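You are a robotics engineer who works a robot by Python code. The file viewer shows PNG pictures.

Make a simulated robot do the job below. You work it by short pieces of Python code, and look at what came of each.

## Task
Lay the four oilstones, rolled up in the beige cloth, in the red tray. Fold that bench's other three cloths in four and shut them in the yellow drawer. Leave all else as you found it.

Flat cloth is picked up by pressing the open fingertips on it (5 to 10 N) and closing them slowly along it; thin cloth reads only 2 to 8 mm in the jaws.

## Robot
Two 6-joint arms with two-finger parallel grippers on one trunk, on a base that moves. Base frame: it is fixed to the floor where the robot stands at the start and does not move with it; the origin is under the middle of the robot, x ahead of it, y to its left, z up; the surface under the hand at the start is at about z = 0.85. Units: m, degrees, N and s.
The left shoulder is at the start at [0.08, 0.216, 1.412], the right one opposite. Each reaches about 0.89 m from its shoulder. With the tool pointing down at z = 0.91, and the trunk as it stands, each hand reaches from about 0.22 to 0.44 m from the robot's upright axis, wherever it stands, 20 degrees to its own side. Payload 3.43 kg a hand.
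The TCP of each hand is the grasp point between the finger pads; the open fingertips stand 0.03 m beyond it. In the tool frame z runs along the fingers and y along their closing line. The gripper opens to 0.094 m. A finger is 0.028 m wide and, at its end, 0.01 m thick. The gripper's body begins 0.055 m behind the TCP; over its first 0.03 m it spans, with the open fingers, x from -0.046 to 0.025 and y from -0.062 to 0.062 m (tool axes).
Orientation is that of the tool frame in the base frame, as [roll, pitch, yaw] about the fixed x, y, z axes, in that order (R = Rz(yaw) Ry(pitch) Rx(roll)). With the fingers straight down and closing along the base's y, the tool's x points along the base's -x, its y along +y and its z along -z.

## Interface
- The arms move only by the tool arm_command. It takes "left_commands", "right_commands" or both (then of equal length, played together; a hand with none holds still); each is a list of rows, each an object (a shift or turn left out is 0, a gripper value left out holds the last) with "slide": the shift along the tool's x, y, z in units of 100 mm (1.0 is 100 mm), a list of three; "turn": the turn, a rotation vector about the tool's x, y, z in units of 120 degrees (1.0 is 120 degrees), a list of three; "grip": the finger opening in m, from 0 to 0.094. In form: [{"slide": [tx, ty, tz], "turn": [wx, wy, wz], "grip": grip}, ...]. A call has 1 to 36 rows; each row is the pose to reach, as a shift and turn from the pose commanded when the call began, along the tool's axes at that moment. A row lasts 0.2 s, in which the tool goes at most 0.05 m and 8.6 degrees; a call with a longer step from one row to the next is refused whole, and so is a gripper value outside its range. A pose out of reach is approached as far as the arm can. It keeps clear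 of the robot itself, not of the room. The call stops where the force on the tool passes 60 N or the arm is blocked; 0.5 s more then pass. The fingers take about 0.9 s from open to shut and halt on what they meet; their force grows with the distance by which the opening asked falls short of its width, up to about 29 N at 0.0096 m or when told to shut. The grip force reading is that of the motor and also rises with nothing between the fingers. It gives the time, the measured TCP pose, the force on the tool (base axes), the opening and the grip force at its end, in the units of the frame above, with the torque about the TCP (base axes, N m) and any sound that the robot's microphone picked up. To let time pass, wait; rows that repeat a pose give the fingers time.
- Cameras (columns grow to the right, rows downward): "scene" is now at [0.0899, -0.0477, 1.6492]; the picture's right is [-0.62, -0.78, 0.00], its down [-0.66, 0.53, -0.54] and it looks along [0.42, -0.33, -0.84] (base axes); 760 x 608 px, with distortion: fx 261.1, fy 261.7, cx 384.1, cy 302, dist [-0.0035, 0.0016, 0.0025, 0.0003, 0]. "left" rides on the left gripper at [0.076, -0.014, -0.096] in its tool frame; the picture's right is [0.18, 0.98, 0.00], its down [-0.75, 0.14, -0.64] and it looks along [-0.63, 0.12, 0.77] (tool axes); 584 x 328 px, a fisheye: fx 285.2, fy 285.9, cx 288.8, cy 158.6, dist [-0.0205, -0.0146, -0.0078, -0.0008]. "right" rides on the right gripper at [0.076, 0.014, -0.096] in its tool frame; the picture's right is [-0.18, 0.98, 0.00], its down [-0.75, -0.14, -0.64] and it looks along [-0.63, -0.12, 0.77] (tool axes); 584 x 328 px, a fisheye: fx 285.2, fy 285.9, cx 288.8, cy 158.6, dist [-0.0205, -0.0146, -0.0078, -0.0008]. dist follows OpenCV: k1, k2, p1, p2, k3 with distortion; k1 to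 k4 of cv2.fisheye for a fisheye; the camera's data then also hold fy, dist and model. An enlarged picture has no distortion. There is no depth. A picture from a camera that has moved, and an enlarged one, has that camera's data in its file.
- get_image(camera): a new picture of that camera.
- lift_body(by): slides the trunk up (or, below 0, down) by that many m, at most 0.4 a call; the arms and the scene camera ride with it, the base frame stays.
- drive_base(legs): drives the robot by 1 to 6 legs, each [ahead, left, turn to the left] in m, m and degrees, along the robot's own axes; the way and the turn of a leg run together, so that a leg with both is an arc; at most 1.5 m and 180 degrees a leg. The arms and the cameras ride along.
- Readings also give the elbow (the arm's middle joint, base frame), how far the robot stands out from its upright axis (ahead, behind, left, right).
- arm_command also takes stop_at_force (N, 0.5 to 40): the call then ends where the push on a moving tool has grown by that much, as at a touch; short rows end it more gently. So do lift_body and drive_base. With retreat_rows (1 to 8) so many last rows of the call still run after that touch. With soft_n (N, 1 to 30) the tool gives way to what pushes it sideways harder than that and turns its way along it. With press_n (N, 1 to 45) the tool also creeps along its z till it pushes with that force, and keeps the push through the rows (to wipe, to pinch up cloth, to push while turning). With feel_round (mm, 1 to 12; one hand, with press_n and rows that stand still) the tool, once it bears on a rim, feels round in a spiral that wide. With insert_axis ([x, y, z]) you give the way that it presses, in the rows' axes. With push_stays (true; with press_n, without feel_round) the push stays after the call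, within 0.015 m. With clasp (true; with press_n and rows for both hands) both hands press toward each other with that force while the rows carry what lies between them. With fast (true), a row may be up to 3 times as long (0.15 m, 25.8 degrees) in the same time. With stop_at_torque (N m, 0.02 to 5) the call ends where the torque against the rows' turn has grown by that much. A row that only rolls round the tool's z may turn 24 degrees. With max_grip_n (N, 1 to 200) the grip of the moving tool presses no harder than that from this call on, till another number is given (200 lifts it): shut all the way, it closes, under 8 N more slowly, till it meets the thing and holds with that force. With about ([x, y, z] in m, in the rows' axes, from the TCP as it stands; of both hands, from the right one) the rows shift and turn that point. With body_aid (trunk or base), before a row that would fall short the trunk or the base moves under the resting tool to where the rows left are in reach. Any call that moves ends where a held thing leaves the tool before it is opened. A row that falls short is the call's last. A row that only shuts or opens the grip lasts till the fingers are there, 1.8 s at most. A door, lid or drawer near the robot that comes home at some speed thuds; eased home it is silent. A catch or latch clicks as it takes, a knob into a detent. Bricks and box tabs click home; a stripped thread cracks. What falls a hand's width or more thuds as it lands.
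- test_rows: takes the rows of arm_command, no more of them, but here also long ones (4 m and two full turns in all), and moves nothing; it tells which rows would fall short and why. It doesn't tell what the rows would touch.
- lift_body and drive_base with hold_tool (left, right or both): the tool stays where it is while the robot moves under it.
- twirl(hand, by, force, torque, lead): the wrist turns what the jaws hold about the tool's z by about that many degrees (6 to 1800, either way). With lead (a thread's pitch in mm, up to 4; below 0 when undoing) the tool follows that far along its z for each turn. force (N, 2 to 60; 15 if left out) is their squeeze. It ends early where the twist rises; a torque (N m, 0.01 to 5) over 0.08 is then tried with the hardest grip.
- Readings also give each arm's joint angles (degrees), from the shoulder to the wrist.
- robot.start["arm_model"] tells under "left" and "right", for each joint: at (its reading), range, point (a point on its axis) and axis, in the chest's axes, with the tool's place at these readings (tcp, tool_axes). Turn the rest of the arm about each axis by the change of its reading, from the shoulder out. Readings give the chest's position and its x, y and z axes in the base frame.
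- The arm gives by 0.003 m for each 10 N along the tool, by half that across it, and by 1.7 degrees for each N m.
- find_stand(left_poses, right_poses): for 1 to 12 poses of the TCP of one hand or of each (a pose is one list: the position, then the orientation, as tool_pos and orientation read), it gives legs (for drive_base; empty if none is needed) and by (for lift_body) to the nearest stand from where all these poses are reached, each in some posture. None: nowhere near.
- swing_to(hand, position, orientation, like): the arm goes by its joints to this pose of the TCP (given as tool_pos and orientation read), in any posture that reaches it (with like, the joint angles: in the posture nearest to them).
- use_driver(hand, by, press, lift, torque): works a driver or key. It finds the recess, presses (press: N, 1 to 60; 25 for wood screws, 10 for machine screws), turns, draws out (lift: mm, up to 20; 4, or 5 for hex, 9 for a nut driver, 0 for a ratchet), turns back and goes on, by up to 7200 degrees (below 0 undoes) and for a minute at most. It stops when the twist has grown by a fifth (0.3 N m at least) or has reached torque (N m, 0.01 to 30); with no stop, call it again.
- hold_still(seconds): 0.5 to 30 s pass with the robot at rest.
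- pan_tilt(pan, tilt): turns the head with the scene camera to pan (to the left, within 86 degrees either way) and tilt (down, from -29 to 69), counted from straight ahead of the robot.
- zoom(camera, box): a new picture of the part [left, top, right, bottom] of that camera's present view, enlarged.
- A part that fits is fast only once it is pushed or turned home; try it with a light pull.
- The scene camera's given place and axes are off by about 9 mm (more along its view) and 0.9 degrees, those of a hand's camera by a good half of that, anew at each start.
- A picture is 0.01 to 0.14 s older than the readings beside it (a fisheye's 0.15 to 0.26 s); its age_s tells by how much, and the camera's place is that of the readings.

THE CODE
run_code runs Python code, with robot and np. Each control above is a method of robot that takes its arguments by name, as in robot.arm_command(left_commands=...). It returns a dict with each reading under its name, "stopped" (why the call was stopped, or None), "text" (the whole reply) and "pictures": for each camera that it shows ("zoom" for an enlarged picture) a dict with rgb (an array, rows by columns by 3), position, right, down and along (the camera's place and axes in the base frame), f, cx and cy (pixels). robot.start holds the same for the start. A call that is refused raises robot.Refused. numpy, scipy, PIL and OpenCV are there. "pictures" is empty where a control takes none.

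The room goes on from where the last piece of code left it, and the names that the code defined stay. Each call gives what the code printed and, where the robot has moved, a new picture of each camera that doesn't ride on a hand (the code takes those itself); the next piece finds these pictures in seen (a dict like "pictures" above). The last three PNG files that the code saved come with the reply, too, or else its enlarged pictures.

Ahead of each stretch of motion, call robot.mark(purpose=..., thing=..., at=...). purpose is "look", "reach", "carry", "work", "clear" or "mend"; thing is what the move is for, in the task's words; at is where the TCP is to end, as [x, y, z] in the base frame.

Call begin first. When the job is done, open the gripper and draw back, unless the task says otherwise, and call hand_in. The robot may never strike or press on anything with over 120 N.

Request:
begin()

```text
The code runs in /workdir/runs/start0.
clock: 0.0
left_tool_pos: [0.4573, -0.0578, 0.9814]
left_orientation: [180.0, 0.0, -180.0]
left_contact_force: [0.0, 0.0, 0.0]
left_moment: [0.0, 0.0, 0.0]
left_finger_gap: 0.0939
left_gripper_force: 0.2
left_joint angles: [-35.9, 20.7, 0.0, 94.4, 0.0, -115.1, 35.9]
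left_elbow: [0.212, 0.12, 1.086]
right_tool_pos: [0.3506, -0.5327, 0.9073]
right_orientation: [-180.0, 0.0, 180.0]
right_contact_force: [0.0, 0.0, 0.0]
right_moment: [0.0, 0.0, 0.0]
right_finger_gap: 0.0939
right_gripper_force: 0.0
right_joint angles: [49.5, 10.3, 0.0, 95.6, 0.0, -105.8, -49.5]
right_elbow: [0.146, -0.292, 1.062]
trunk travel left (down, up): [-0.743, 0.097]
robot x, y, heading: [-0.0001, 0.0008, 0.1]
stands out: [0.51, 0.34, 0.31, 0.6]
chest position: [0.0003, -0.0002, 1.4115]
chest axes: [[1.0, 0.0, -0.0002], [0.0, 1.0, 0.0001], [0.0002, -0.0001, 1.0]]
head pan, tilt: [-38.5, 57.6]
at 0 s; pictures: scene
```

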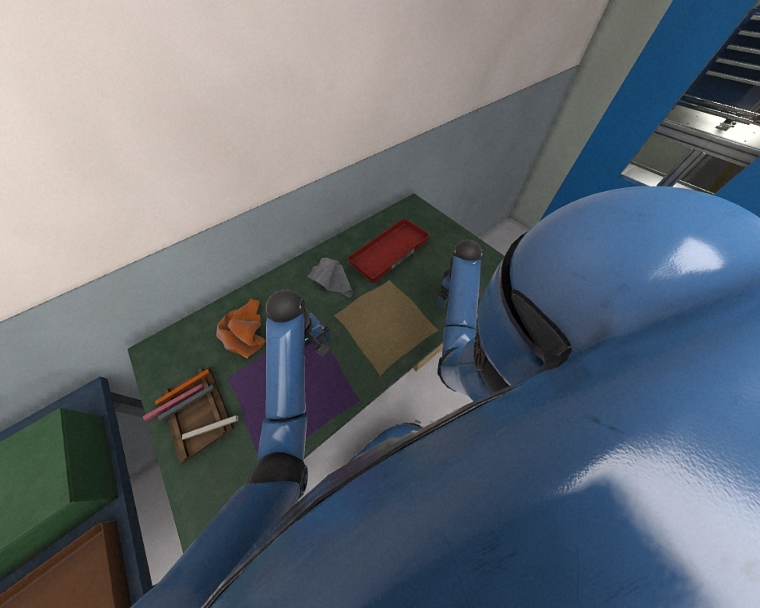

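```python
import numpy as np, cv2
from PIL import Image
print(robot.start.keys())
print(robot.start['arm_model'])
p=robot.start['pictures']['scene']; print({k:v for k,v in p.items() if k!='rgb'})
z=robot.zoom(camera='scene',box=[120,260,340,480]); Image.fromarray(z['pictures']['zoom']['rgb']).save('a.png')
print({k:v for k,v in z['pictures']['zoom'].items() if k!='rgb'}, z['pictures']['zoom']['rgb'].shape)
z=robot.zoom(camera='scene',box=[290,180,510,400]); Image.fromarray(z['pictures']['zoom']['rgb']).save('b.png')
l=robot.get_image(camera='left'); r=robot.get_image(camera='right')
Image.fromarray(np.vstack([l['pictures']['left']['rgb'],r['pictures']['right']['rgb']])).save('c.png')
print(l['text'])
```

```text
dict_keys(['stopped', 'text', 'clock', 'left_tool_pos', 'left_orientation', 'left_contact_force', 'left_moment', 'left_finger_gap', 'left_gripper_force', 'left_joint angles', 'left_elbow', 'right_tool_pos', 'right_orientation', 'right_contact_force', 'right_moment', 'right_finger_gap', 'right_gripper_force', 'right_joint angles', 'right_elbow', 'trunk travel left (down, up)', 'robot x, y, heading', 'stands out', 'chest position', 'chest axes', 'head pan, tilt', 'pictures', 'arm_model'])
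{'left': {'at': [-35.92, 20.66, 0.0, 94.43, 0.01, -115.1, 35.92], 'range': [[-107.0, 107.0], [-66.0, 124.0], [0.0, 0.0], [2.0, 147.0], [-164.0, 164.0], [-115.0, 115.0], [-172.0, 172.0]], 'point': [[0.0797, 0.2158, 0.1021], [0.0797, 0.2158, 0.0002], [0.1108, 0.1933, -0.1015], [0.2114, 0.1204, -0.3258], [0.2986, 0.0572, -0.3163], [0.457, -0.0575, -0.2247], [0.457, -0.0575, -0.2947]], 'axis': [[-0.0002, 0.0001, 1.0], [-0.5867, -0.8098, 0.0], [0.0, 0.0, 0.0], [-0.5867, -0.8098, 0.0], [-0.7333, 0.5313, -0.4241], [-0.5868, -0.8098, 0.0001], [0.0001, 0.0001, 1.0]], 'slides': [False, False, False, False, False, False, False], 'tcp': [0.4569, -0.0575, -0.4297], 'tool_axes': [[-1.0, 0.0002, 0.0001], [0.0002, 1.0, -0.0001], [-0.0001, -0.0001, -1.0]]}, 'right': {'at': [49.52, 10.26, 0.0, 95.56, -0.01, -105.82, -49.54], 'range': [[-107.0, 107.0], [-66.0, 124.0], [0.0, 0.0], [2.0, 147.0], [-164.0, 164.0], [-115.0, 115.0], [-172.0, 172.0]], 'point': [[0.0797, -0.2154, 0.1021], [0.0797, -0.2155, 0.0003], [0.0923, -0.2302, -0.1067], [0.1453, -0.2923, -0.3498], [0.2154, -0.3744, -0.3577], [0.3502, -0.5324, -0.2987], [0.3502, -0.5324, -0.3687]], 'axis': [[0.0002, -0.0001, -1.0], [-0.7607, -0.6492, -0.0001], [0.0, 0.0, 0.0], [-0.7607, -0.6492, -0.0001], [0.6245, -0.7318, 0.2729], [-0.7607, -0.6491, 0.0], [0.0001, -0.0002, -1.0]], 'slides': [False, False, False, False, False, False, False], 'tcp': [0.3503, -0.5324, -0.5037], 'tool_axes': [[-1.0, -0.0003, -0.0001], [-0.0003, 1.0, -0.0002], [0.0001, -0.0002, -1.0]]}}
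{'position': array([ 0.0899, -0.0477,  1.6492]), 'right': array([-0.623 , -0.7823,  0.    ]), 'down': array([-0.6605,  0.5259, -0.5359]), 'along': array([ 0.4192, -0.3339, -0.8443]), 'f': 261.1, 'cx': 384.1, 'cy': 302.0, 'fy': 261.7, 'dist': array([-0.0035,  0.0016,  0.0025,  0.0003,  0.    ]), 'model': 'radial', 'age_s': 0.036}
{'position': array([ 0.0899, -0.0477,  1.6492]), 'right': array([-0.623 , -0.7823,  0.    ]), 'down': array([-0.6605,  0.5259, -0.5359]), 'along': array([ 0.4192, -0.3339, -0.8443]), 'f': 721.0, 'cx': 806.8, 'cy': 118.0, 'age_s': 0.036} (607, 760, 3)
taken
at 0 s; pictures: a.png, b.png, c.png
```

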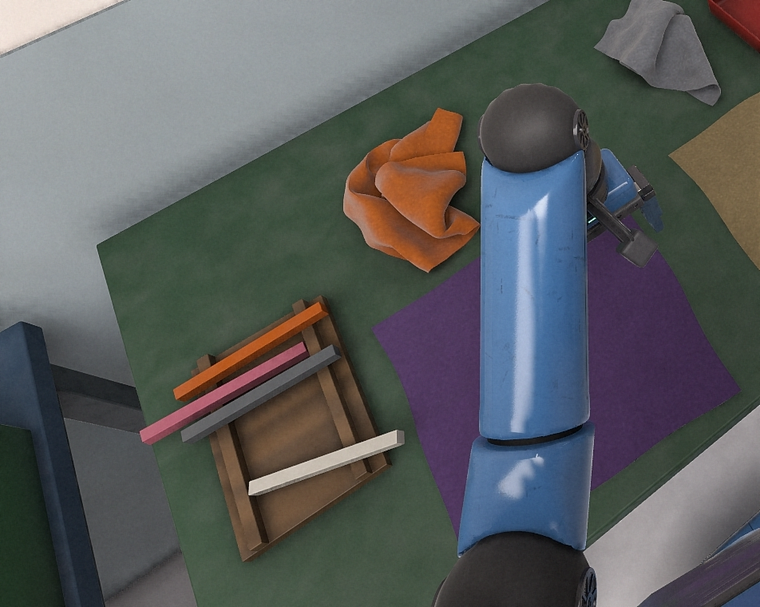

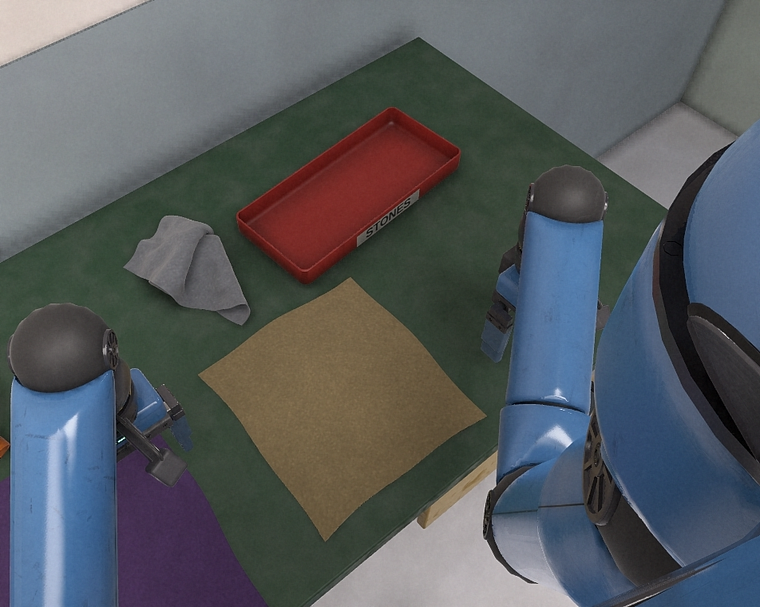

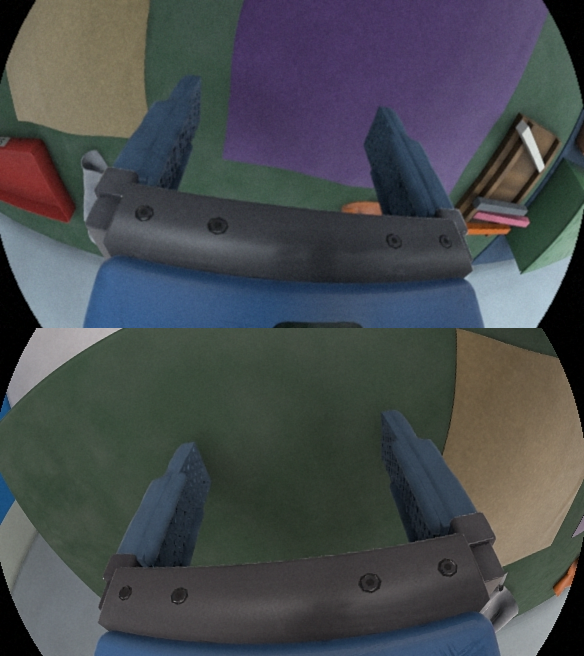

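```python
from scipy.spatial.transform import Rotation as Rot
def ray(p,u,v):
    f=p['f']; fy=p.get('fy',f)
    pts=np.array([[[u,v]]],float)
    K=np.array([[f,0,p['cx']],[0,fy,p['cy']],[0,0,1]])
    m=p.get('model')
    if m is None or 'dist' not in p:
        x,y=(u-p['cx'])/f,(v-p['cy'])/fy
        d=np.array([x,y,1.])
    elif m=='radial':
        x,y=cv2.undistortPoints(pts,K,np.array(p['dist']))[0,0]; d=np.array([x,y,1.])
    else:
        x,y=(u-p['cx'])/f,(v-p['cy'])/fy
        td=np.hypot(x,y); k=p['dist']; t=td
        for _ in range(30):
            t=td/(1+k[0]*t**2+k[1]*t**4+k[2]*t**6+k[3]*t**8)
        s=np.sin(t)/td if td>1e-9 else 1
        d=np.array([x*s,y*s,np.cos(t)])
    w=d[0]*np.array(p['right'])+d[1]*np.array(p['down'])+d[2]*np.array(p['along'])
    return w/np.linalg.norm(w)
def hit(p,u,v,z=0.85):
    w=ray(p,u,v); o=np.array(p['position']); return o+w*(z-o[2])/w[2]
def proj(p,P):
    P=np.atleast_2d(np.array(P,float))-np.array(p['position'])
    c=np.stack([P@np.array(p['right']),P@np.array(p['down']),P@np.array(p['along'])],1)
    f=p['f']; fy=p.get('fy',f); m=p.get('model')
    if m is None or 'dist' not in p:
        x,y=c[:,0]/c[:,2],c[:,1]/c[:,2]
    elif m=='radial':
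        x,y=c[:,0]/c[:,2],c[:,1]/c[:,2]; k=p['dist']; r2=x*x+y*y
        rad=1+k[0]*r2+k[1]*r2*r2+k[4]*r2**3
        x,y=x*rad+2*k[2]*x*y+k[3]*(r2+2*x*x), y*rad+k[2]*(r2+2*y*y)+2*k[3]*x*y
    else:
        r=np.hypot(c[:,0],c[:,1])+1e-12; t=np.arctan2(r,c[:,2]); k=p['dist']
        td=t*(1+k[0]*t**2+k[1]*t**4+k[2]*t**6+k[3]*t**8)
        x,y=td*c[:,0]/r,td*c[:,1]/r
    return np.stack([x*f+p['cx'],y*fy+p['cy']],1)
def ortho(p,x0,x1,y0,y1,z=0.85,s=1000,grid=0.05,label=True):
    # top view: up = +x, left = +y
    H=int((x1-x0)*s); W=int((y1-y0)*s)
    X,Y=np.meshgrid(x1-(np.arange(H)+.5)/s,y1-(np.arange(W)+.5)/s,indexing='ij')
    P=np.stack([X.ravel(),Y.ravel(),np.full(X.size,z)],1)
    uv=proj(p,P).astype(np.float32)
    bad=((P-np.array(p['position']))@np.array(p['along']))<0.01
    uv[bad]=-10
    im=cv2.remap(p['rgb'],uv[:,0].reshape(H,W),uv[:,1].reshape(H,W),cv2.INTER_CUBIC)
    im=np.ascontiguousarray(im)
    if grid:
        ov=im.copy()
        for x in np.arange(np.ceil(x0/grid-1e-6)*grid,x1,grid):
            r=int(round((x1-x)*s)); cv2.line(ov,(0,r),(W,r),(255,255,255),1)
        for y in np.arange(np.ceil(y0/grid-1e-6)*grid,y1,grid):
            c=int(round((y1-y)*s)); cv2.line(ov,(c,0),(c,H),(255,255,255),1)
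        im=cv2.addWeighted(ov,0.2,im,0.8,0)
        for x in np.arange(np.ceil(x0/grid-1e-6)*grid,x1,grid):
            r=int(round((x1-x)*s)); cv2.putText(im,'%.2f'%x,(2,r-2),0,0.38,(255,255,0),1)
        for y in np.arange(np.ceil(y0/grid-1e-6)*grid,y1,grid):
            c=int(round((y1-y)*s)); cv2.putText(im,'%.2f'%y,(c+2,12),0,0.38,(0,255,255),1)
    return im
def save(im,n): Image.fromarray(im).save(n)
np.set_printoptions(precision=4,suppress=True)
p=robot.get_image(camera='scene')['pictures']['scene']
save(ortho(p,0.1,0.9,-0.8,0.6,s=900,grid=0.1),'a.png')
z=robot.zoom(camera='scene',box=[380,320,480,400]); save(z['pictures']['zoom']['rgb'],'b.png')
```

```text
at 0 s; pictures: a.png, b.png
```

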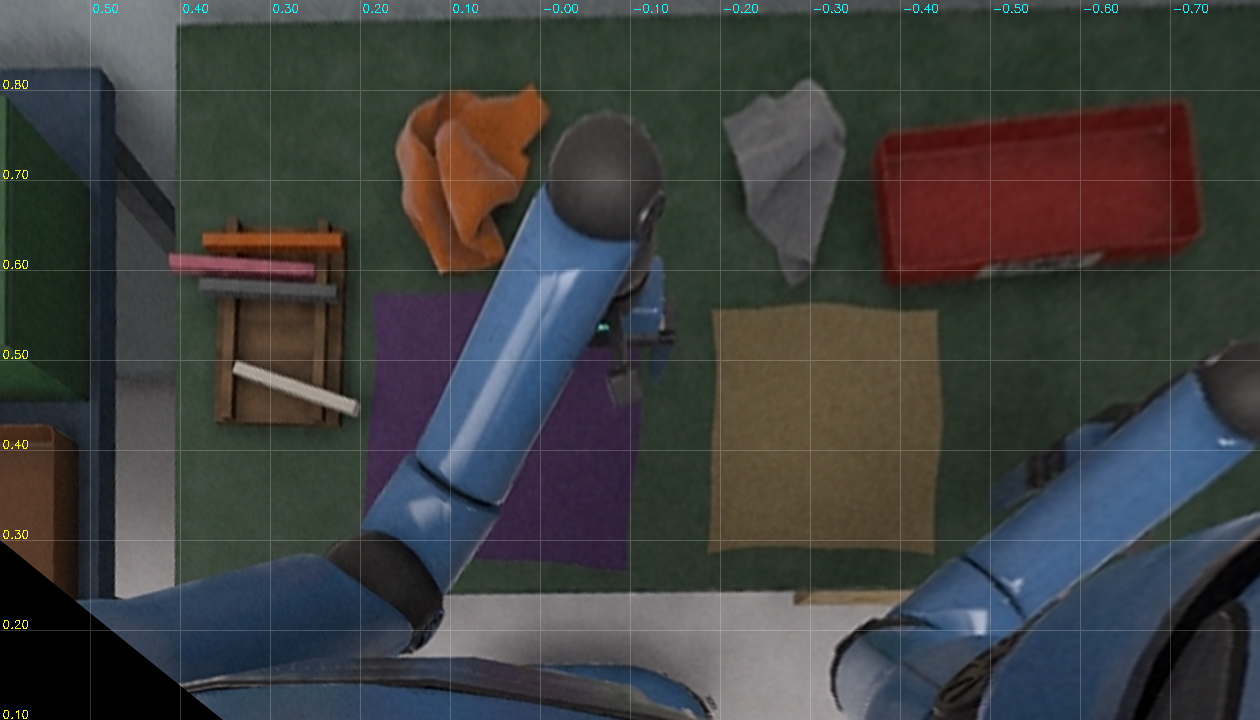

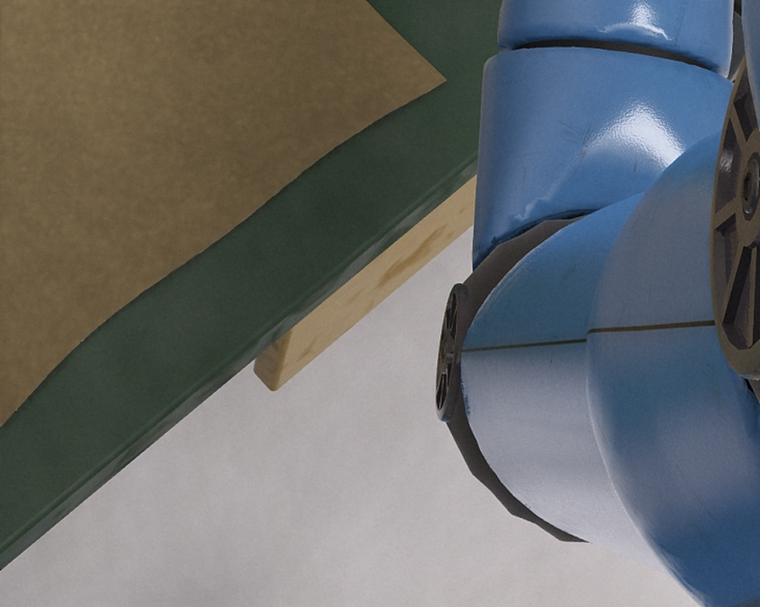

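```python
robot.mark(purpose='look',thing='yellow drawer',at=[0.3506,-0.5327,0.9073])
r=robot.pan_tilt(pan=55,tilt=35); print(r['text'])
p=robot.get_image(camera='scene')['pictures']['scene']; pL=p
```

```text
clock: 2.1
left_tool_pos: [0.4573, -0.0577, 0.9814]
left_orientation: [180.0, 0.0, -180.0]
left_contact_force: [0.0, 0.2, 0.2]
left_moment: [-0.02, 0.0, 0.01]
left_finger_gap: 0.0939
left_gripper_force: 0.1
left_joint angles: [-35.9, 20.7, 0.0, 94.4, 0.0, -115.1, 35.9]
left_elbow: [0.212, 0.12, 1.086]
right_tool_pos: [0.3506, -0.5327, 0.9073]
right_orientation: [-180.0, 0.0, 180.0]
right_contact_force: [-0.1, 0.0, 0.0]
right_moment: [-0.01, -0.02, 0.0]
right_finger_gap: 0.0939
right_gripper_force: 0.0
right_joint angles: [49.5, 10.3, 0.0, 95.6, 0.0, -105.8, -49.5]
right_elbow: [0.146, -0.292, 1.062]
trunk travel left (down, up): [-0.743, 0.097]
robot x, y, heading: [-0.0001, 0.0008, 0.1]
stands out: [0.51, 0.34, 0.31, 0.6]
chest position: [0.0002, -0.0002, 1.4115]
chest axes: [[1.0, 0.0, -0.0002], [0.0, 1.0, 0.0001], [0.0002, -0.0001, 1.0]]
head pan, tilt: [55.0, 35.0]
at 2 s; pictures: scene
```

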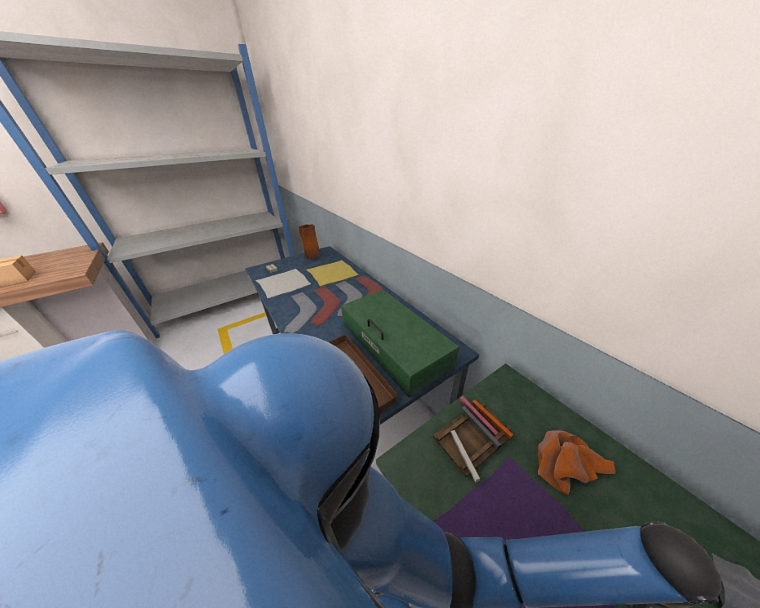

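```python
z=robot.zoom(camera='scene',box=[420,380,540,490]); zs=z['pictures']['zoom']; save(zs['rgb'],'a.png')
z=robot.zoom(camera='scene',box=[520,410,630,510]); zo=z['pictures']['zoom']; save(zo['rgb'],'b.png')
z=robot.zoom(camera='scene',box=[230,210,490,430]); save(z['pictures']['zoom']['rgb'],'c.png')
r=robot.pan_tilt(pan=-65,tilt=40)
pR=robot.get_image(camera='scene')['pictures']['scene']
```

```text
at 4 s; pictures: scene, a.png, b.png, c.png
```

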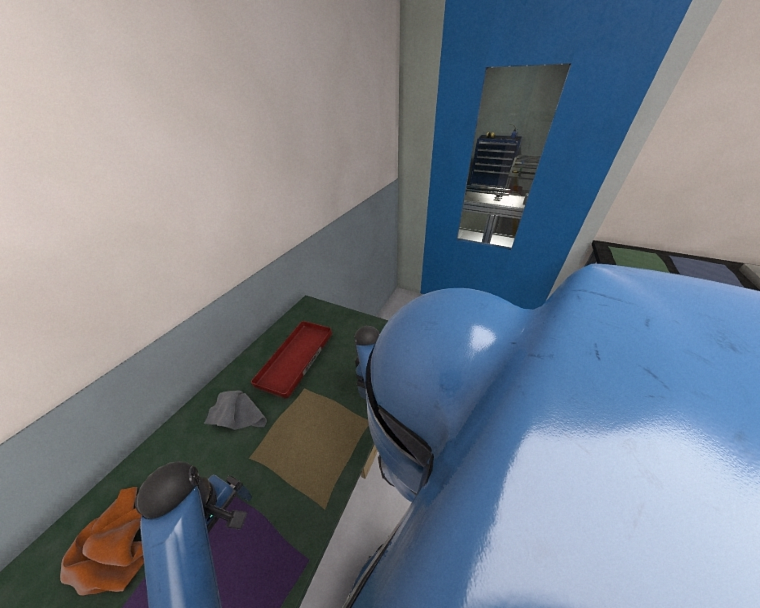

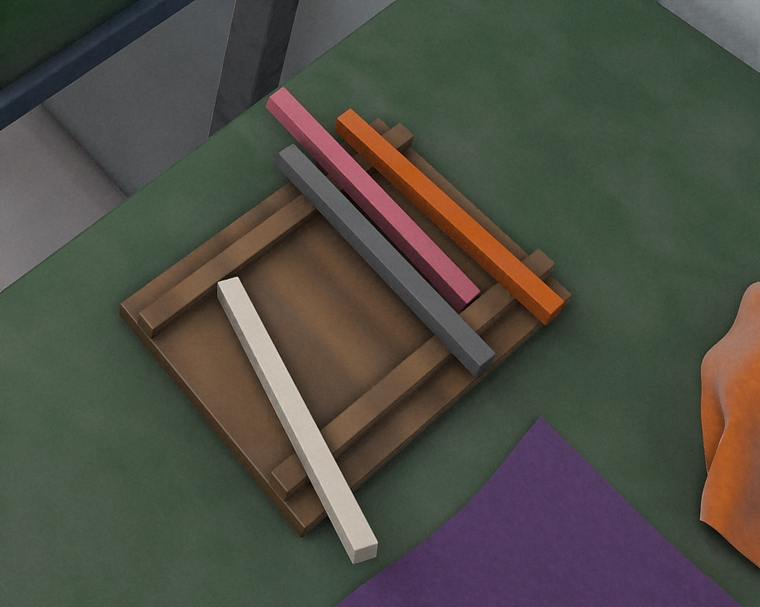

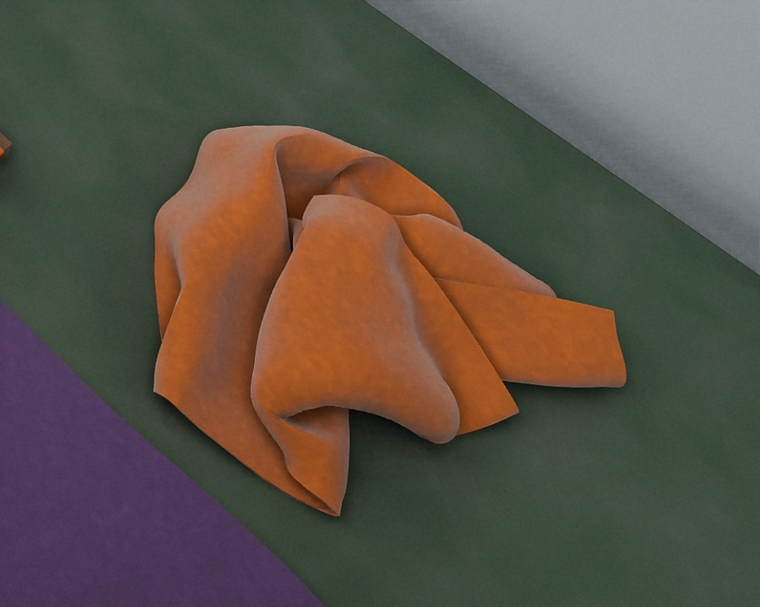

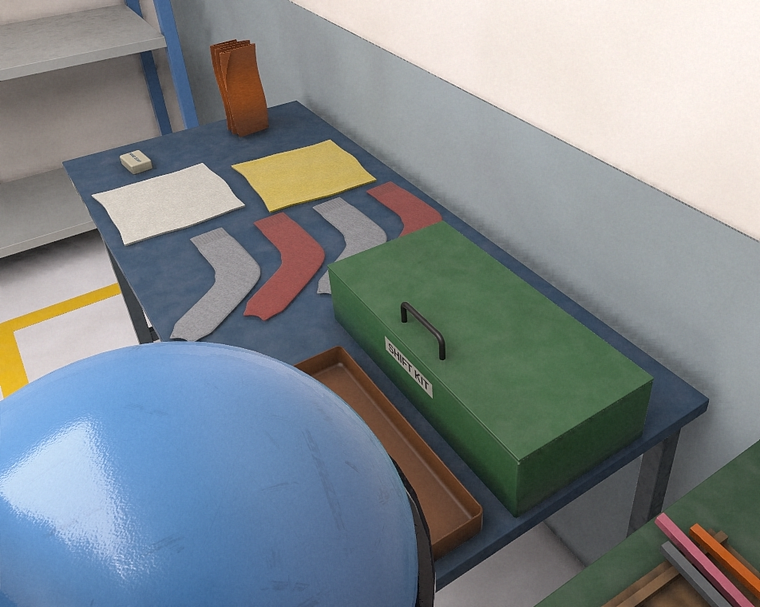

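```python
AM=robot.start['arm_model']
from scipy.optimize import least_squares
def fk(h,q,full=False):
    m=AM[h]; R=np.eye(3); t=np.zeros(3); pts=[]
    for i in range(7):
        a=np.array(m['axis'][i]); pt=np.array(m['point'][i])
        pts.append(R@pt+t)
        if np.linalg.norm(a)<.5: continue
        Ri=Rot.from_rotvec(a/np.linalg.norm(a)*np.radians(q[i]-m['at'][i])).as_matrix()
        t=t+R@(pt-Ri@pt); R=R@Ri
    P=R@np.array(m['tcp'])+t; Rt=R@np.array(m['tool_axes']).T
    return (P,Rt,np.array(pts)) if full else (P,Rt)
for h in ['left','right']:
    q=[0,0,0,90,0,-90,0]; P,Rt,pts=fk(h,q,True); print(h,P,'\n',Rt,'\n',pts)
z=robot.zoom(camera='scene',box=[570,220,760,320]); save(z['pictures']['zoom']['rgb'],'a.png')
z=robot.zoom(camera='scene',box=[190,370,290,450]); zg=z['pictures']['zoom']; save(zg['rgb'],'b.png')
save(ortho(zs,0.38,0.68,0.17,0.43,z=0.88,s=2500,grid=0.02),'c.png')
```

```text
left [ 0.4343  0.2158 -0.6043] 
 [[-1.      0.0001  0.0001]
 [ 0.0001  1.     -0.0001]
 [-0.0001 -0.0001 -1.    ]] 
 [[ 0.0797  0.2158  0.1021]
 [ 0.0797  0.2158  0.0002]
 [ 0.0797  0.2158 -0.1085]
 [ 0.1168  0.2157 -0.3622]
 [ 0.2184  0.2157 -0.3993]
 [ 0.4344  0.2158 -0.3993]
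 [ 0.4344  0.2158 -0.4693]]
right [ 0.4345 -0.2155 -0.6041] 
 [[-1.      0.      0.0002]
 [ 0.      1.     -0.0001]
 [-0.0002 -0.0001 -1.    ]] 
 [[ 0.0797 -0.2154  0.1021]
 [ 0.0798 -0.2155  0.0003]
 [ 0.0798 -0.2155 -0.1084]
 [ 0.1168 -0.2155 -0.3622]
 [ 0.2185 -0.2155 -0.3992]
 [ 0.4344 -0.2155 -0.3991]
 [ 0.4344 -0.2155 -0.4691]]
at 4 s; pictures: a.png, b.png, c.png
```

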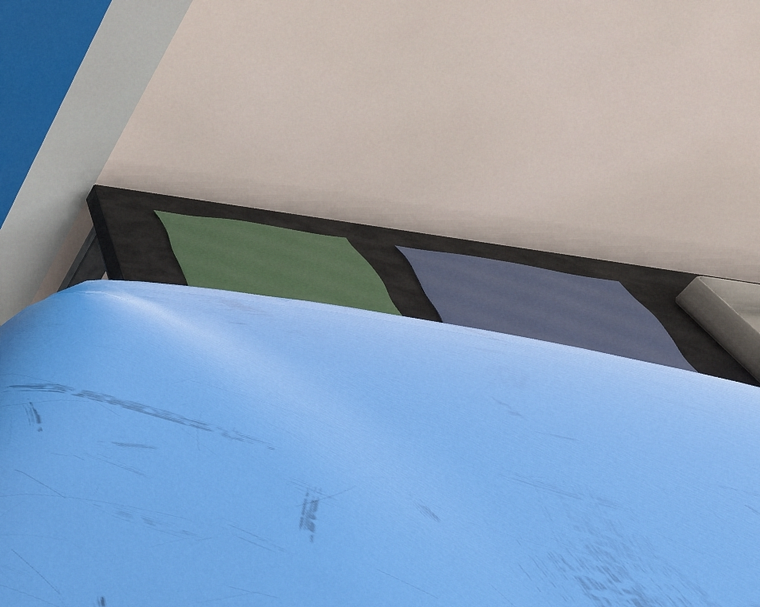

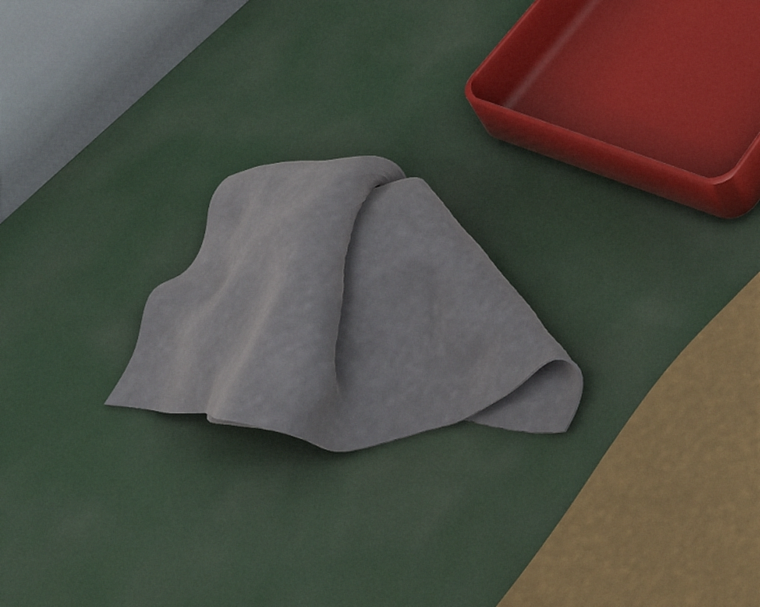

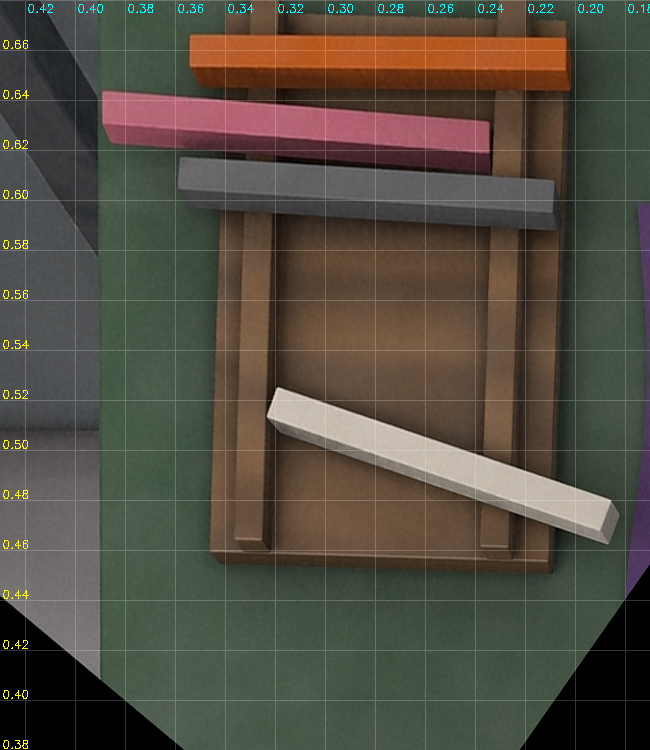

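```python
def Z(box,cam='scene'):
    return robot.zoom(camera=cam,box=[int(b) for b in box])['pictures']['zoom']
def tiles(boxes): return [Z(b) for b in boxes]
def cover(x0,y0,x1,y1,w=190,h=152):
    nx=int(np.ceil((x1-x0)/w)); ny=int(np.ceil((y1-y0)/h)); out=[]
    for u in np.linspace(x0,max(x0,x1-w),nx):
        for v in np.linspace(y0,max(y0,y1-h),ny):
            out.append(Z([u,v,u+w,v+h]))
    return out
VR=cover(30,285,410,608)
r=robot.pan_tilt(pan=0,tilt=58)
p0=robot.get_image(camera='scene')['pictures']['scene']
V0=cover(150,150,700,460)
print(len(VR),len(V0))
```

```text
6 9
at 6 s; pictures: scene, 033_zoom.png, 034_zoom.png, 035_zoom.png
```

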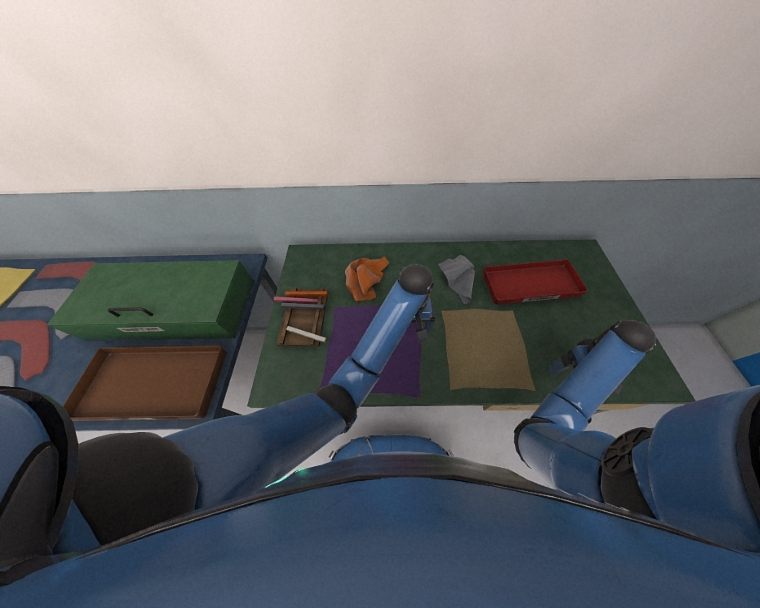

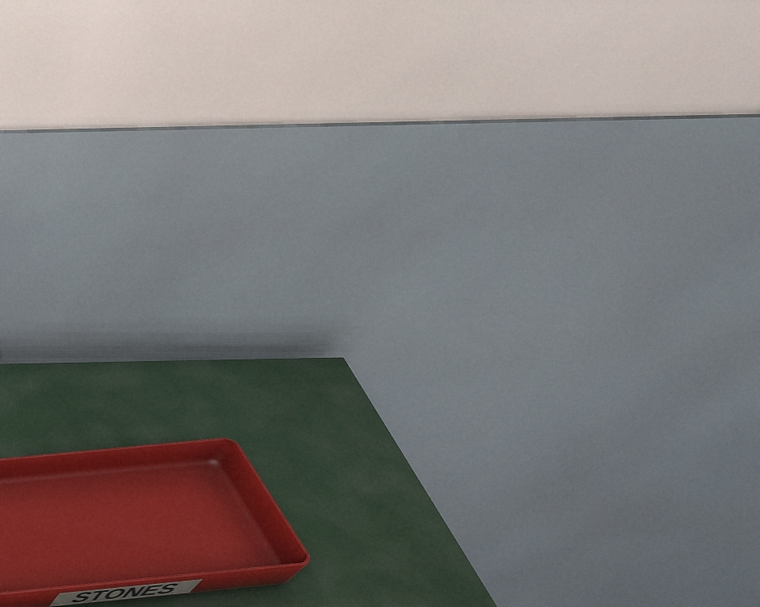

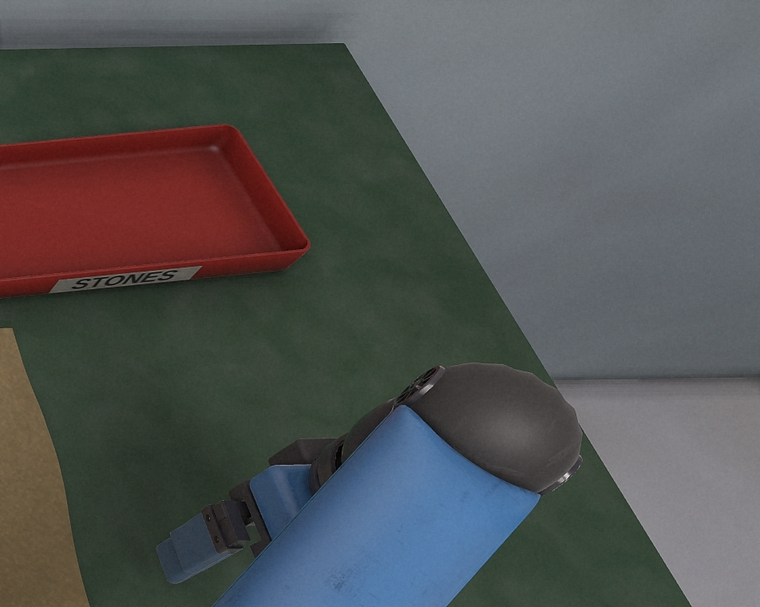

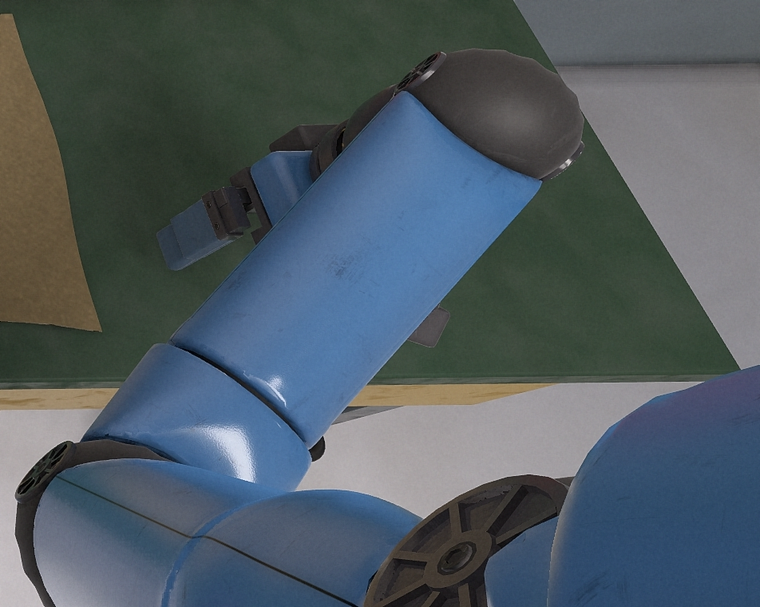

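```python
def mosaic(ps,x0,x1,y0,y1,z=0.85,s=1000):
    H=int(round((x1-x0)*s)); W=int(round((y1-y0)*s))
    X,Y=np.meshgrid(x1-(np.arange(H)+.5)/s,y1-(np.arange(W)+.5)/s,indexing='ij')
    P=np.stack([X.ravel(),Y.ravel(),np.full(X.size,z)],1)
    out=np.zeros((H,W,3),np.uint8); best=np.zeros((H,W))
    for p in ps:
        uv=proj(p,P).astype(np.float32); h,w=p['rgb'].shape[:2]
        m=np.minimum(np.minimum(uv[:,0],w-1-uv[:,0]),np.minimum(uv[:,1],h-1-uv[:,1]))
        m[((P-np.array(p['position']))@np.array(p['along']))<0.01]=-1
        m=np.where(m>1,np.minimum(m,100)*1e-3+p['f'],0).reshape(H,W)
        im=cv2.remap(p['rgb'],uv[:,0].reshape(H,W),uv[:,1].reshape(H,W),cv2.INTER_CUBIC)
        k=m>best; out[k]=im[k]; best[k]=m[k]
    return out
def gridon(im,x0,x1,y0,y1,s,grid):
    im=np.ascontiguousarray(im); H,W=im.shape[:2]; ov=im.copy()
    xs=np.arange(np.ceil(x0/grid-1e-6)*grid,x1,grid); ys=np.arange(np.ceil(y0/grid-1e-6)*grid,y1+1e-9,grid)
    for x in xs: r=int(round((x1-x)*s)); cv2.line(ov,(0,r),(W,r),(255,255,255),1)
    for y in ys: c=int(round((y1-y)*s)); cv2.line(ov,(c,0),(c,H),(255,255,255),1)
    im=cv2.addWeighted(ov,0.17,im,0.83,0)
    for x in xs: r=int(round((x1-x)*s)); cv2.putText(im,'%.2f'%x,(2,r-2),0,0.38,(255,255,0),1)
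    for y in ys: c=int(round((y1-y)*s)); cv2.putText(im,'%.2f'%y,(c+2,12),0,0.38,(0,255,255),1)
    return im
def top(ps,x0,x1,y0,y1,z=0.85,s=1000,grid=0.05):
    if isinstance(ps,dict): ps=[ps]
    return gridon(mosaic(ps,x0,x1,y0,y1,z,s),x0,x1,y0,y1,s,grid)
pS=robot.start['pictures']['scene']
hl=robot.get_image(camera='left')['pictures']['left']; hr=robot.get_image(camera='right')['pictures']['right']
views={'0':[p0]+V0,'S':[pS],'L':[pL,zs,zo],'R':[pR]+VR,'hl':[hl],'hr':[hr]}
ims=[top(views[k],0.2,0.95,-0.95,0.45,s=500,grid=0.1) for k in views]
save(np.vstack([np.hstack(ims[0:2]),np.hstack(ims[2:4]),np.hstack(ims[4:6])]),'a.png')
```

```text
at 6 s; pictures: a.png
```

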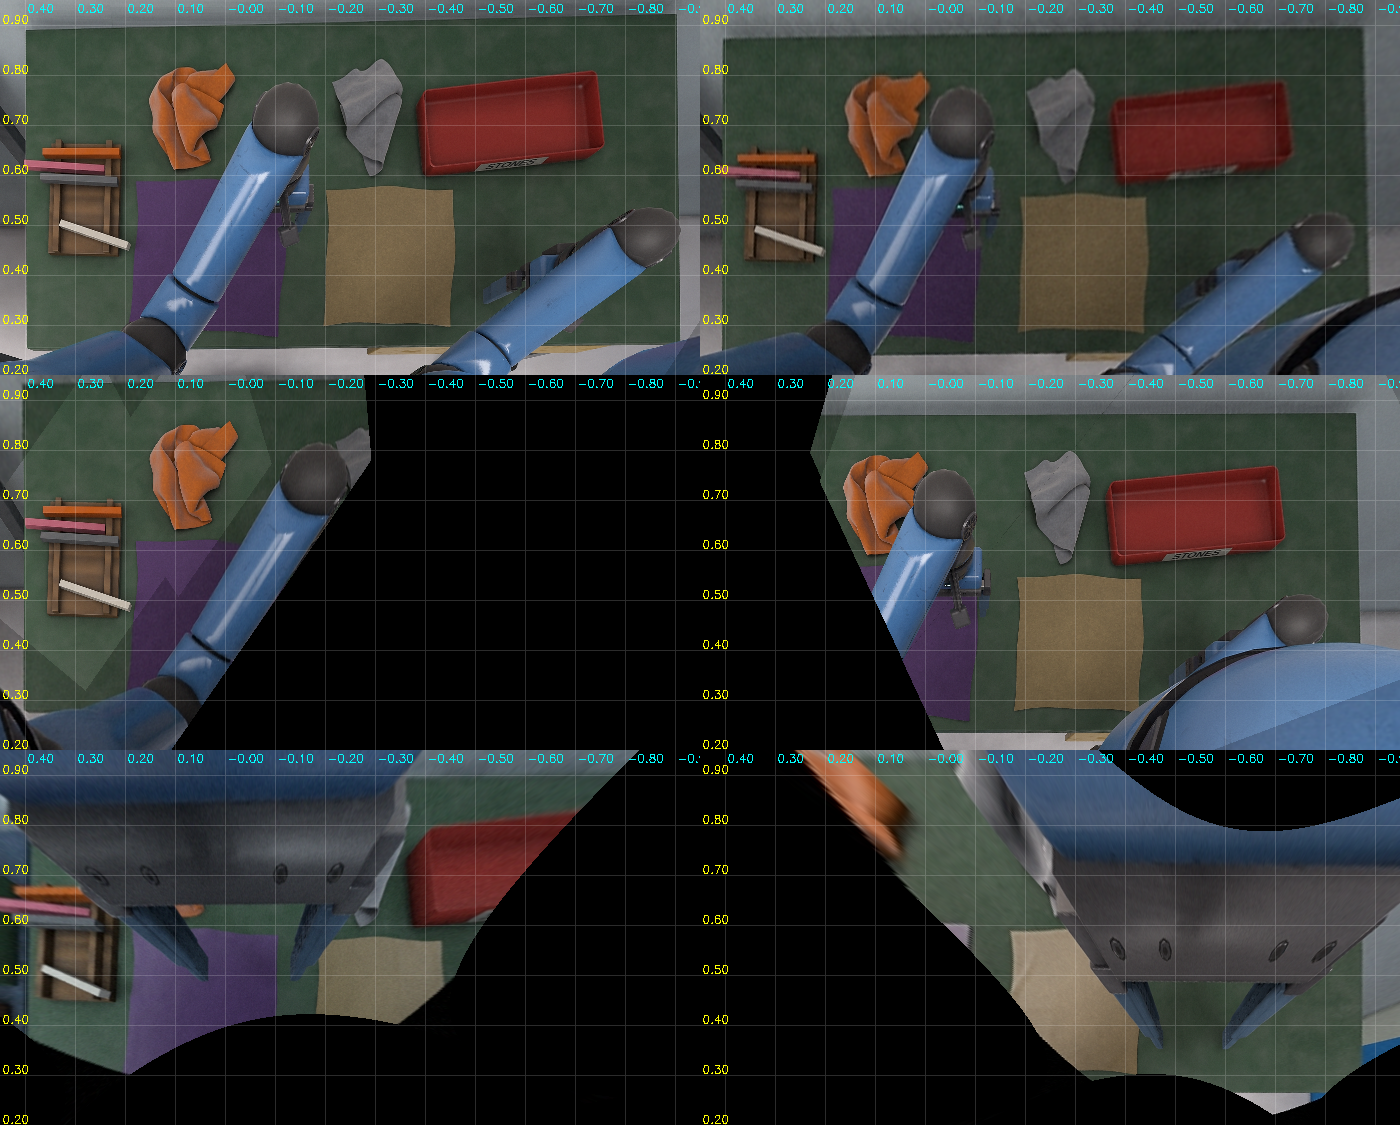

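```python
def px2w(c,r,ox=0,oy=0): return (0.95-(r-oy)/500, 0.45-(c-ox)/500)
approx={
'0':{'bFL':px2w(327,190),'bFR':px2w(453,189),'bNL':px2w(324,323),'bNR':px2w(450,326),'pFL':px2w(136,181),'pNR':px2w(277,337),'tFL':px2w(26,30),'tFR':px2w(675,14)},
'S':{'bFL':px2w(1021,197,700),'bFR':px2w(1146,197,700),'bNL':px2w(1019,331,700),'bNR':px2w(1144,332,700),'pFL':px2w(833,188,700),'pNR':px2w(973,341,700),'tFL':px2w(723,39,700),'tFR':px2w(1364,27,700)},
'L':{'pFL':px2w(136,542,0,375)},
'R':{'bFL':px2w(1018,577,700,375),'bFR':px2w(1141,579,700,375),'bNL':px2w(1014,709,700,375),'pNR':px2w(969,721,700,375),'tFR':px2w(1356,413,700,375)},
'hl':{'bFL':px2w(318,938,0,750),'bFR':px2w(442,941,0,750),'pFL':px2w(134,929,0,750),'pFR':px2w(276,935,0,750)},
'hr':{'bNR':px2w(1137,1074,700,750),'bFL':px2w(1011,931,700,750)}}
tFL_L=hit(pL,505,364); approx['L']['tFL']=tuple(tFL_L[:2])
OBS=[]; crops=[]
for k,d in approx.items():
    for n,(x,y) in d.items():
        s=3000; w=0.025
        im=mosaic(views[k],x-w,x+w,y-w,y+w,s=s).astype(np.float32)
        g=(im[...,1]*2-im[...,0]-im[...,2])/(im.sum(2)+1)*0 + (im[...,0]+im[...,2]*(0 if n[0]=='b' else 1))
        g=cv2.GaussianBlur(g,(0,0),2)
        c=np.array([[[w*s,w*s]]],np.float32)
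        cv2.cornerSubPix(g,c,(30,30),(5,5),(3,100,0.01))
        u,v=c[0,0]; P=np.array([x+w-(v+.5)/s,y+w-(u+.5)/s,0.85])
        p=views[k][0]; dvec=P-p['position']; 
        OBS.append((k,n,p,dvec/np.linalg.norm(dvec)))
        im=np.ascontiguousarray(np.clip(im*1.5,0,255).astype(np.uint8)); cv2.circle(im,(int(u),int(v)),2,(255,0,0),-1); cv2.putText(im,k+' '+n,(2,12),0,0.45,(255,255,0),1); crops.append(im)
while len(crops)%8: crops.append(crops[0]*0)
save(np.vstack([np.hstack(crops[i:i+8]) for i in range(0,len(crops),8)]),'a.png')
```

```text
at 6 s; pictures: a.png
```

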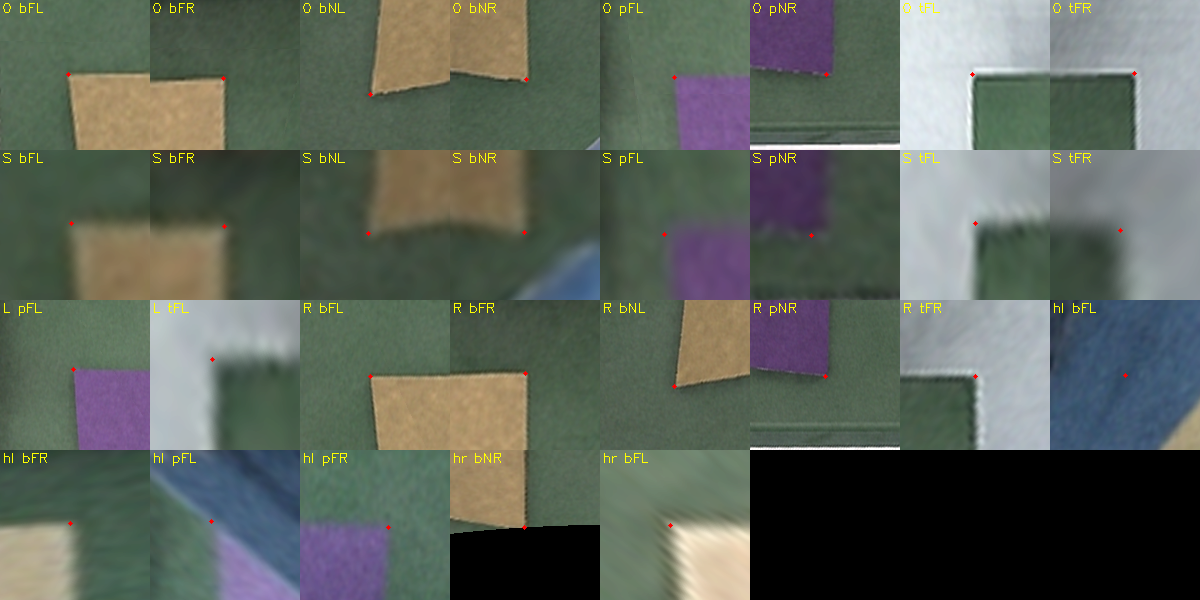

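```python
bad={('S','pNR'),('hl','bFL'),('hl','pFL'),('S','pFL')}
def camR(p): return np.stack([p['right'],p['down'],p['along']],1)
BA=[]  # cam, point name, R, pos, dir in cam frame, sigma
for k,n,p,d in OBS:
    if (k,n) in bad: continue
    cam={'hl':'left','hr':'right'}.get(k,'scene')
    BA.append((cam,n,camR(p),np.array(p['position']),camR(p).T@d,{'0':.0007,'R':.0007,'L':.001,'S':.002}.get(k,.003)))
ZP={n:(0.852 if n[0] in 'bp' else 0.85,0.002) for _,n,*_ in BA}
CAL={c:np.zeros(6) for c in ['scene','left','right']}
def solveBA(BA,ZP,verbose=True,extra=None):
    names=sorted({b[1] for b in BA}); P0=[]
    for n in names:
        b=[b for b in BA if b[1]==n][0]; w=b[2]@b[4]; zz=ZP.get(n,(0.87,))[0]; P0.append(b[3]+w*(zz-b[3][2])/w[2])
    cams=['scene','left','right']
    def res(x):
        C={c:x[6*i:6*i+6] for i,c in enumerate(cams)}; P=x[18:].reshape(-1,3); out=[]
        RC={c:Rot.from_rotvec(C[c][:3]).as_matrix() for c in cams}
        for cam,n,R,o,d,sg in BA:
            v=(R@RC[cam]).T@(P[names.index(n)]-o-R@C[cam][3:]); v/=np.linalg.norm(v); out+=list((v-d)/sg)
        for n in names:
            if n in ZP: out.append((P[names.index(n)][2]-ZP[n][0])/ZP[n][1])
        for c in cams:
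            k=1 if c=='scene' else .55
            out+=list(C[c][:3]/(0.011*k))+list(C[c][3:]/(np.array([.005,.005,.009])*k))
        if extra: out+=list(extra(dict(zip(names,P))))
        return np.array(out)
    s=least_squares(res,np.concatenate([np.zeros(18),np.ravel(P0)]),loss='soft_l1',f_scale=2)
    C={c:s.x[6*i:6*i+6] for i,c in enumerate(cams)}; P=dict(zip(names,s.x[18:].reshape(-1,3)))
    if verbose:
        for c in cams: print(c,np.degrees(C[c][:3]),C[c][3:]*1000)
        for n in names: print(n,P[n])
        r=res(s.x)[:3*len(BA)].reshape(-1,3); print([(b[0][0],b[1],round(float(np.linalg.norm(e)),1)) for b,e in zip(BA,r)])
    return C,P
CAL,PT=solveBA(BA,ZP)
def fix(p,cam):
    p=dict(p.get('raw',p)); raw=dict(p); R=camR(p); c=CAL[cam]
    p['position']=np.array(p['position'])+R@c[3:]; R2=R@Rot.from_rotvec(c[:3]).as_matrix()
    p['right'],p['down'],p['along']=R2[:,0],R2[:,1],R2[:,2]; p['raw']=raw; return p
save(top([fix(p,'scene') for p in views['0']],0.2,0.95,-0.95,0.45,s=1000,grid=0.05),'a.png')
```

```text
scene [ 0.2655 -0.7322  0.8842] [-6.3383 -3.6483  0.7313]
left [-0.1031 -0.0124 -0.1664] [-0.1944  1.5278  0.0315]
right [ 0.117  -0.0313 -0.1371] [ 0.0509 -1.5982  0.2597]
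bFL [ 0.5745 -0.1825  0.8526]
bFR [ 0.571  -0.4328  0.8521]
bNL [ 0.3027 -0.1752  0.8523]
bNR [ 0.2989 -0.426   0.8519]
pFL [0.5987 0.1974 0.8521]
pFR [ 0.5804 -0.1066  0.852 ]
pNR [ 0.2821 -0.0845  0.8514]
tFL [0.9129 0.4227 0.8496]
tFR [ 0.912  -0.8735  0.85  ]
[('s', 'bFL', 0.5), ('s', 'bFR', 0.4), ('s', 'bNL', 0.4), ('s', 'bNR', 0.1), ('s', 'pFL', 0.4), ('s', 'pNR', 0.7), ('s', 'tFL', 0.8), ('s', 'tFR', 0.1), ('s', 'bFL', 1.2), ('s', 'bFR', 0.9), ('s', 'bNL', 0.5), ('s', 'bNR', 0.3), ('s', 'tFL', 0.4), ('s', 'tFR', 0.0), ('s', 'pFL', 0.6), ('s', 'tFL', 1.2), ('s', 'bFL', 0.4), ('s', 'bFR', 0.4), ('s', 'bNL', 0.3), ('s', 'pNR', 0.7), ('s', 'tFR', 0.1), ('l', 'bFR', 0.3), ('l', 'pFR', 0.0), ('r', 'bNR', 0.0), ('r', 'bFL', 0.2)]
at 6 s; pictures: a.png
```

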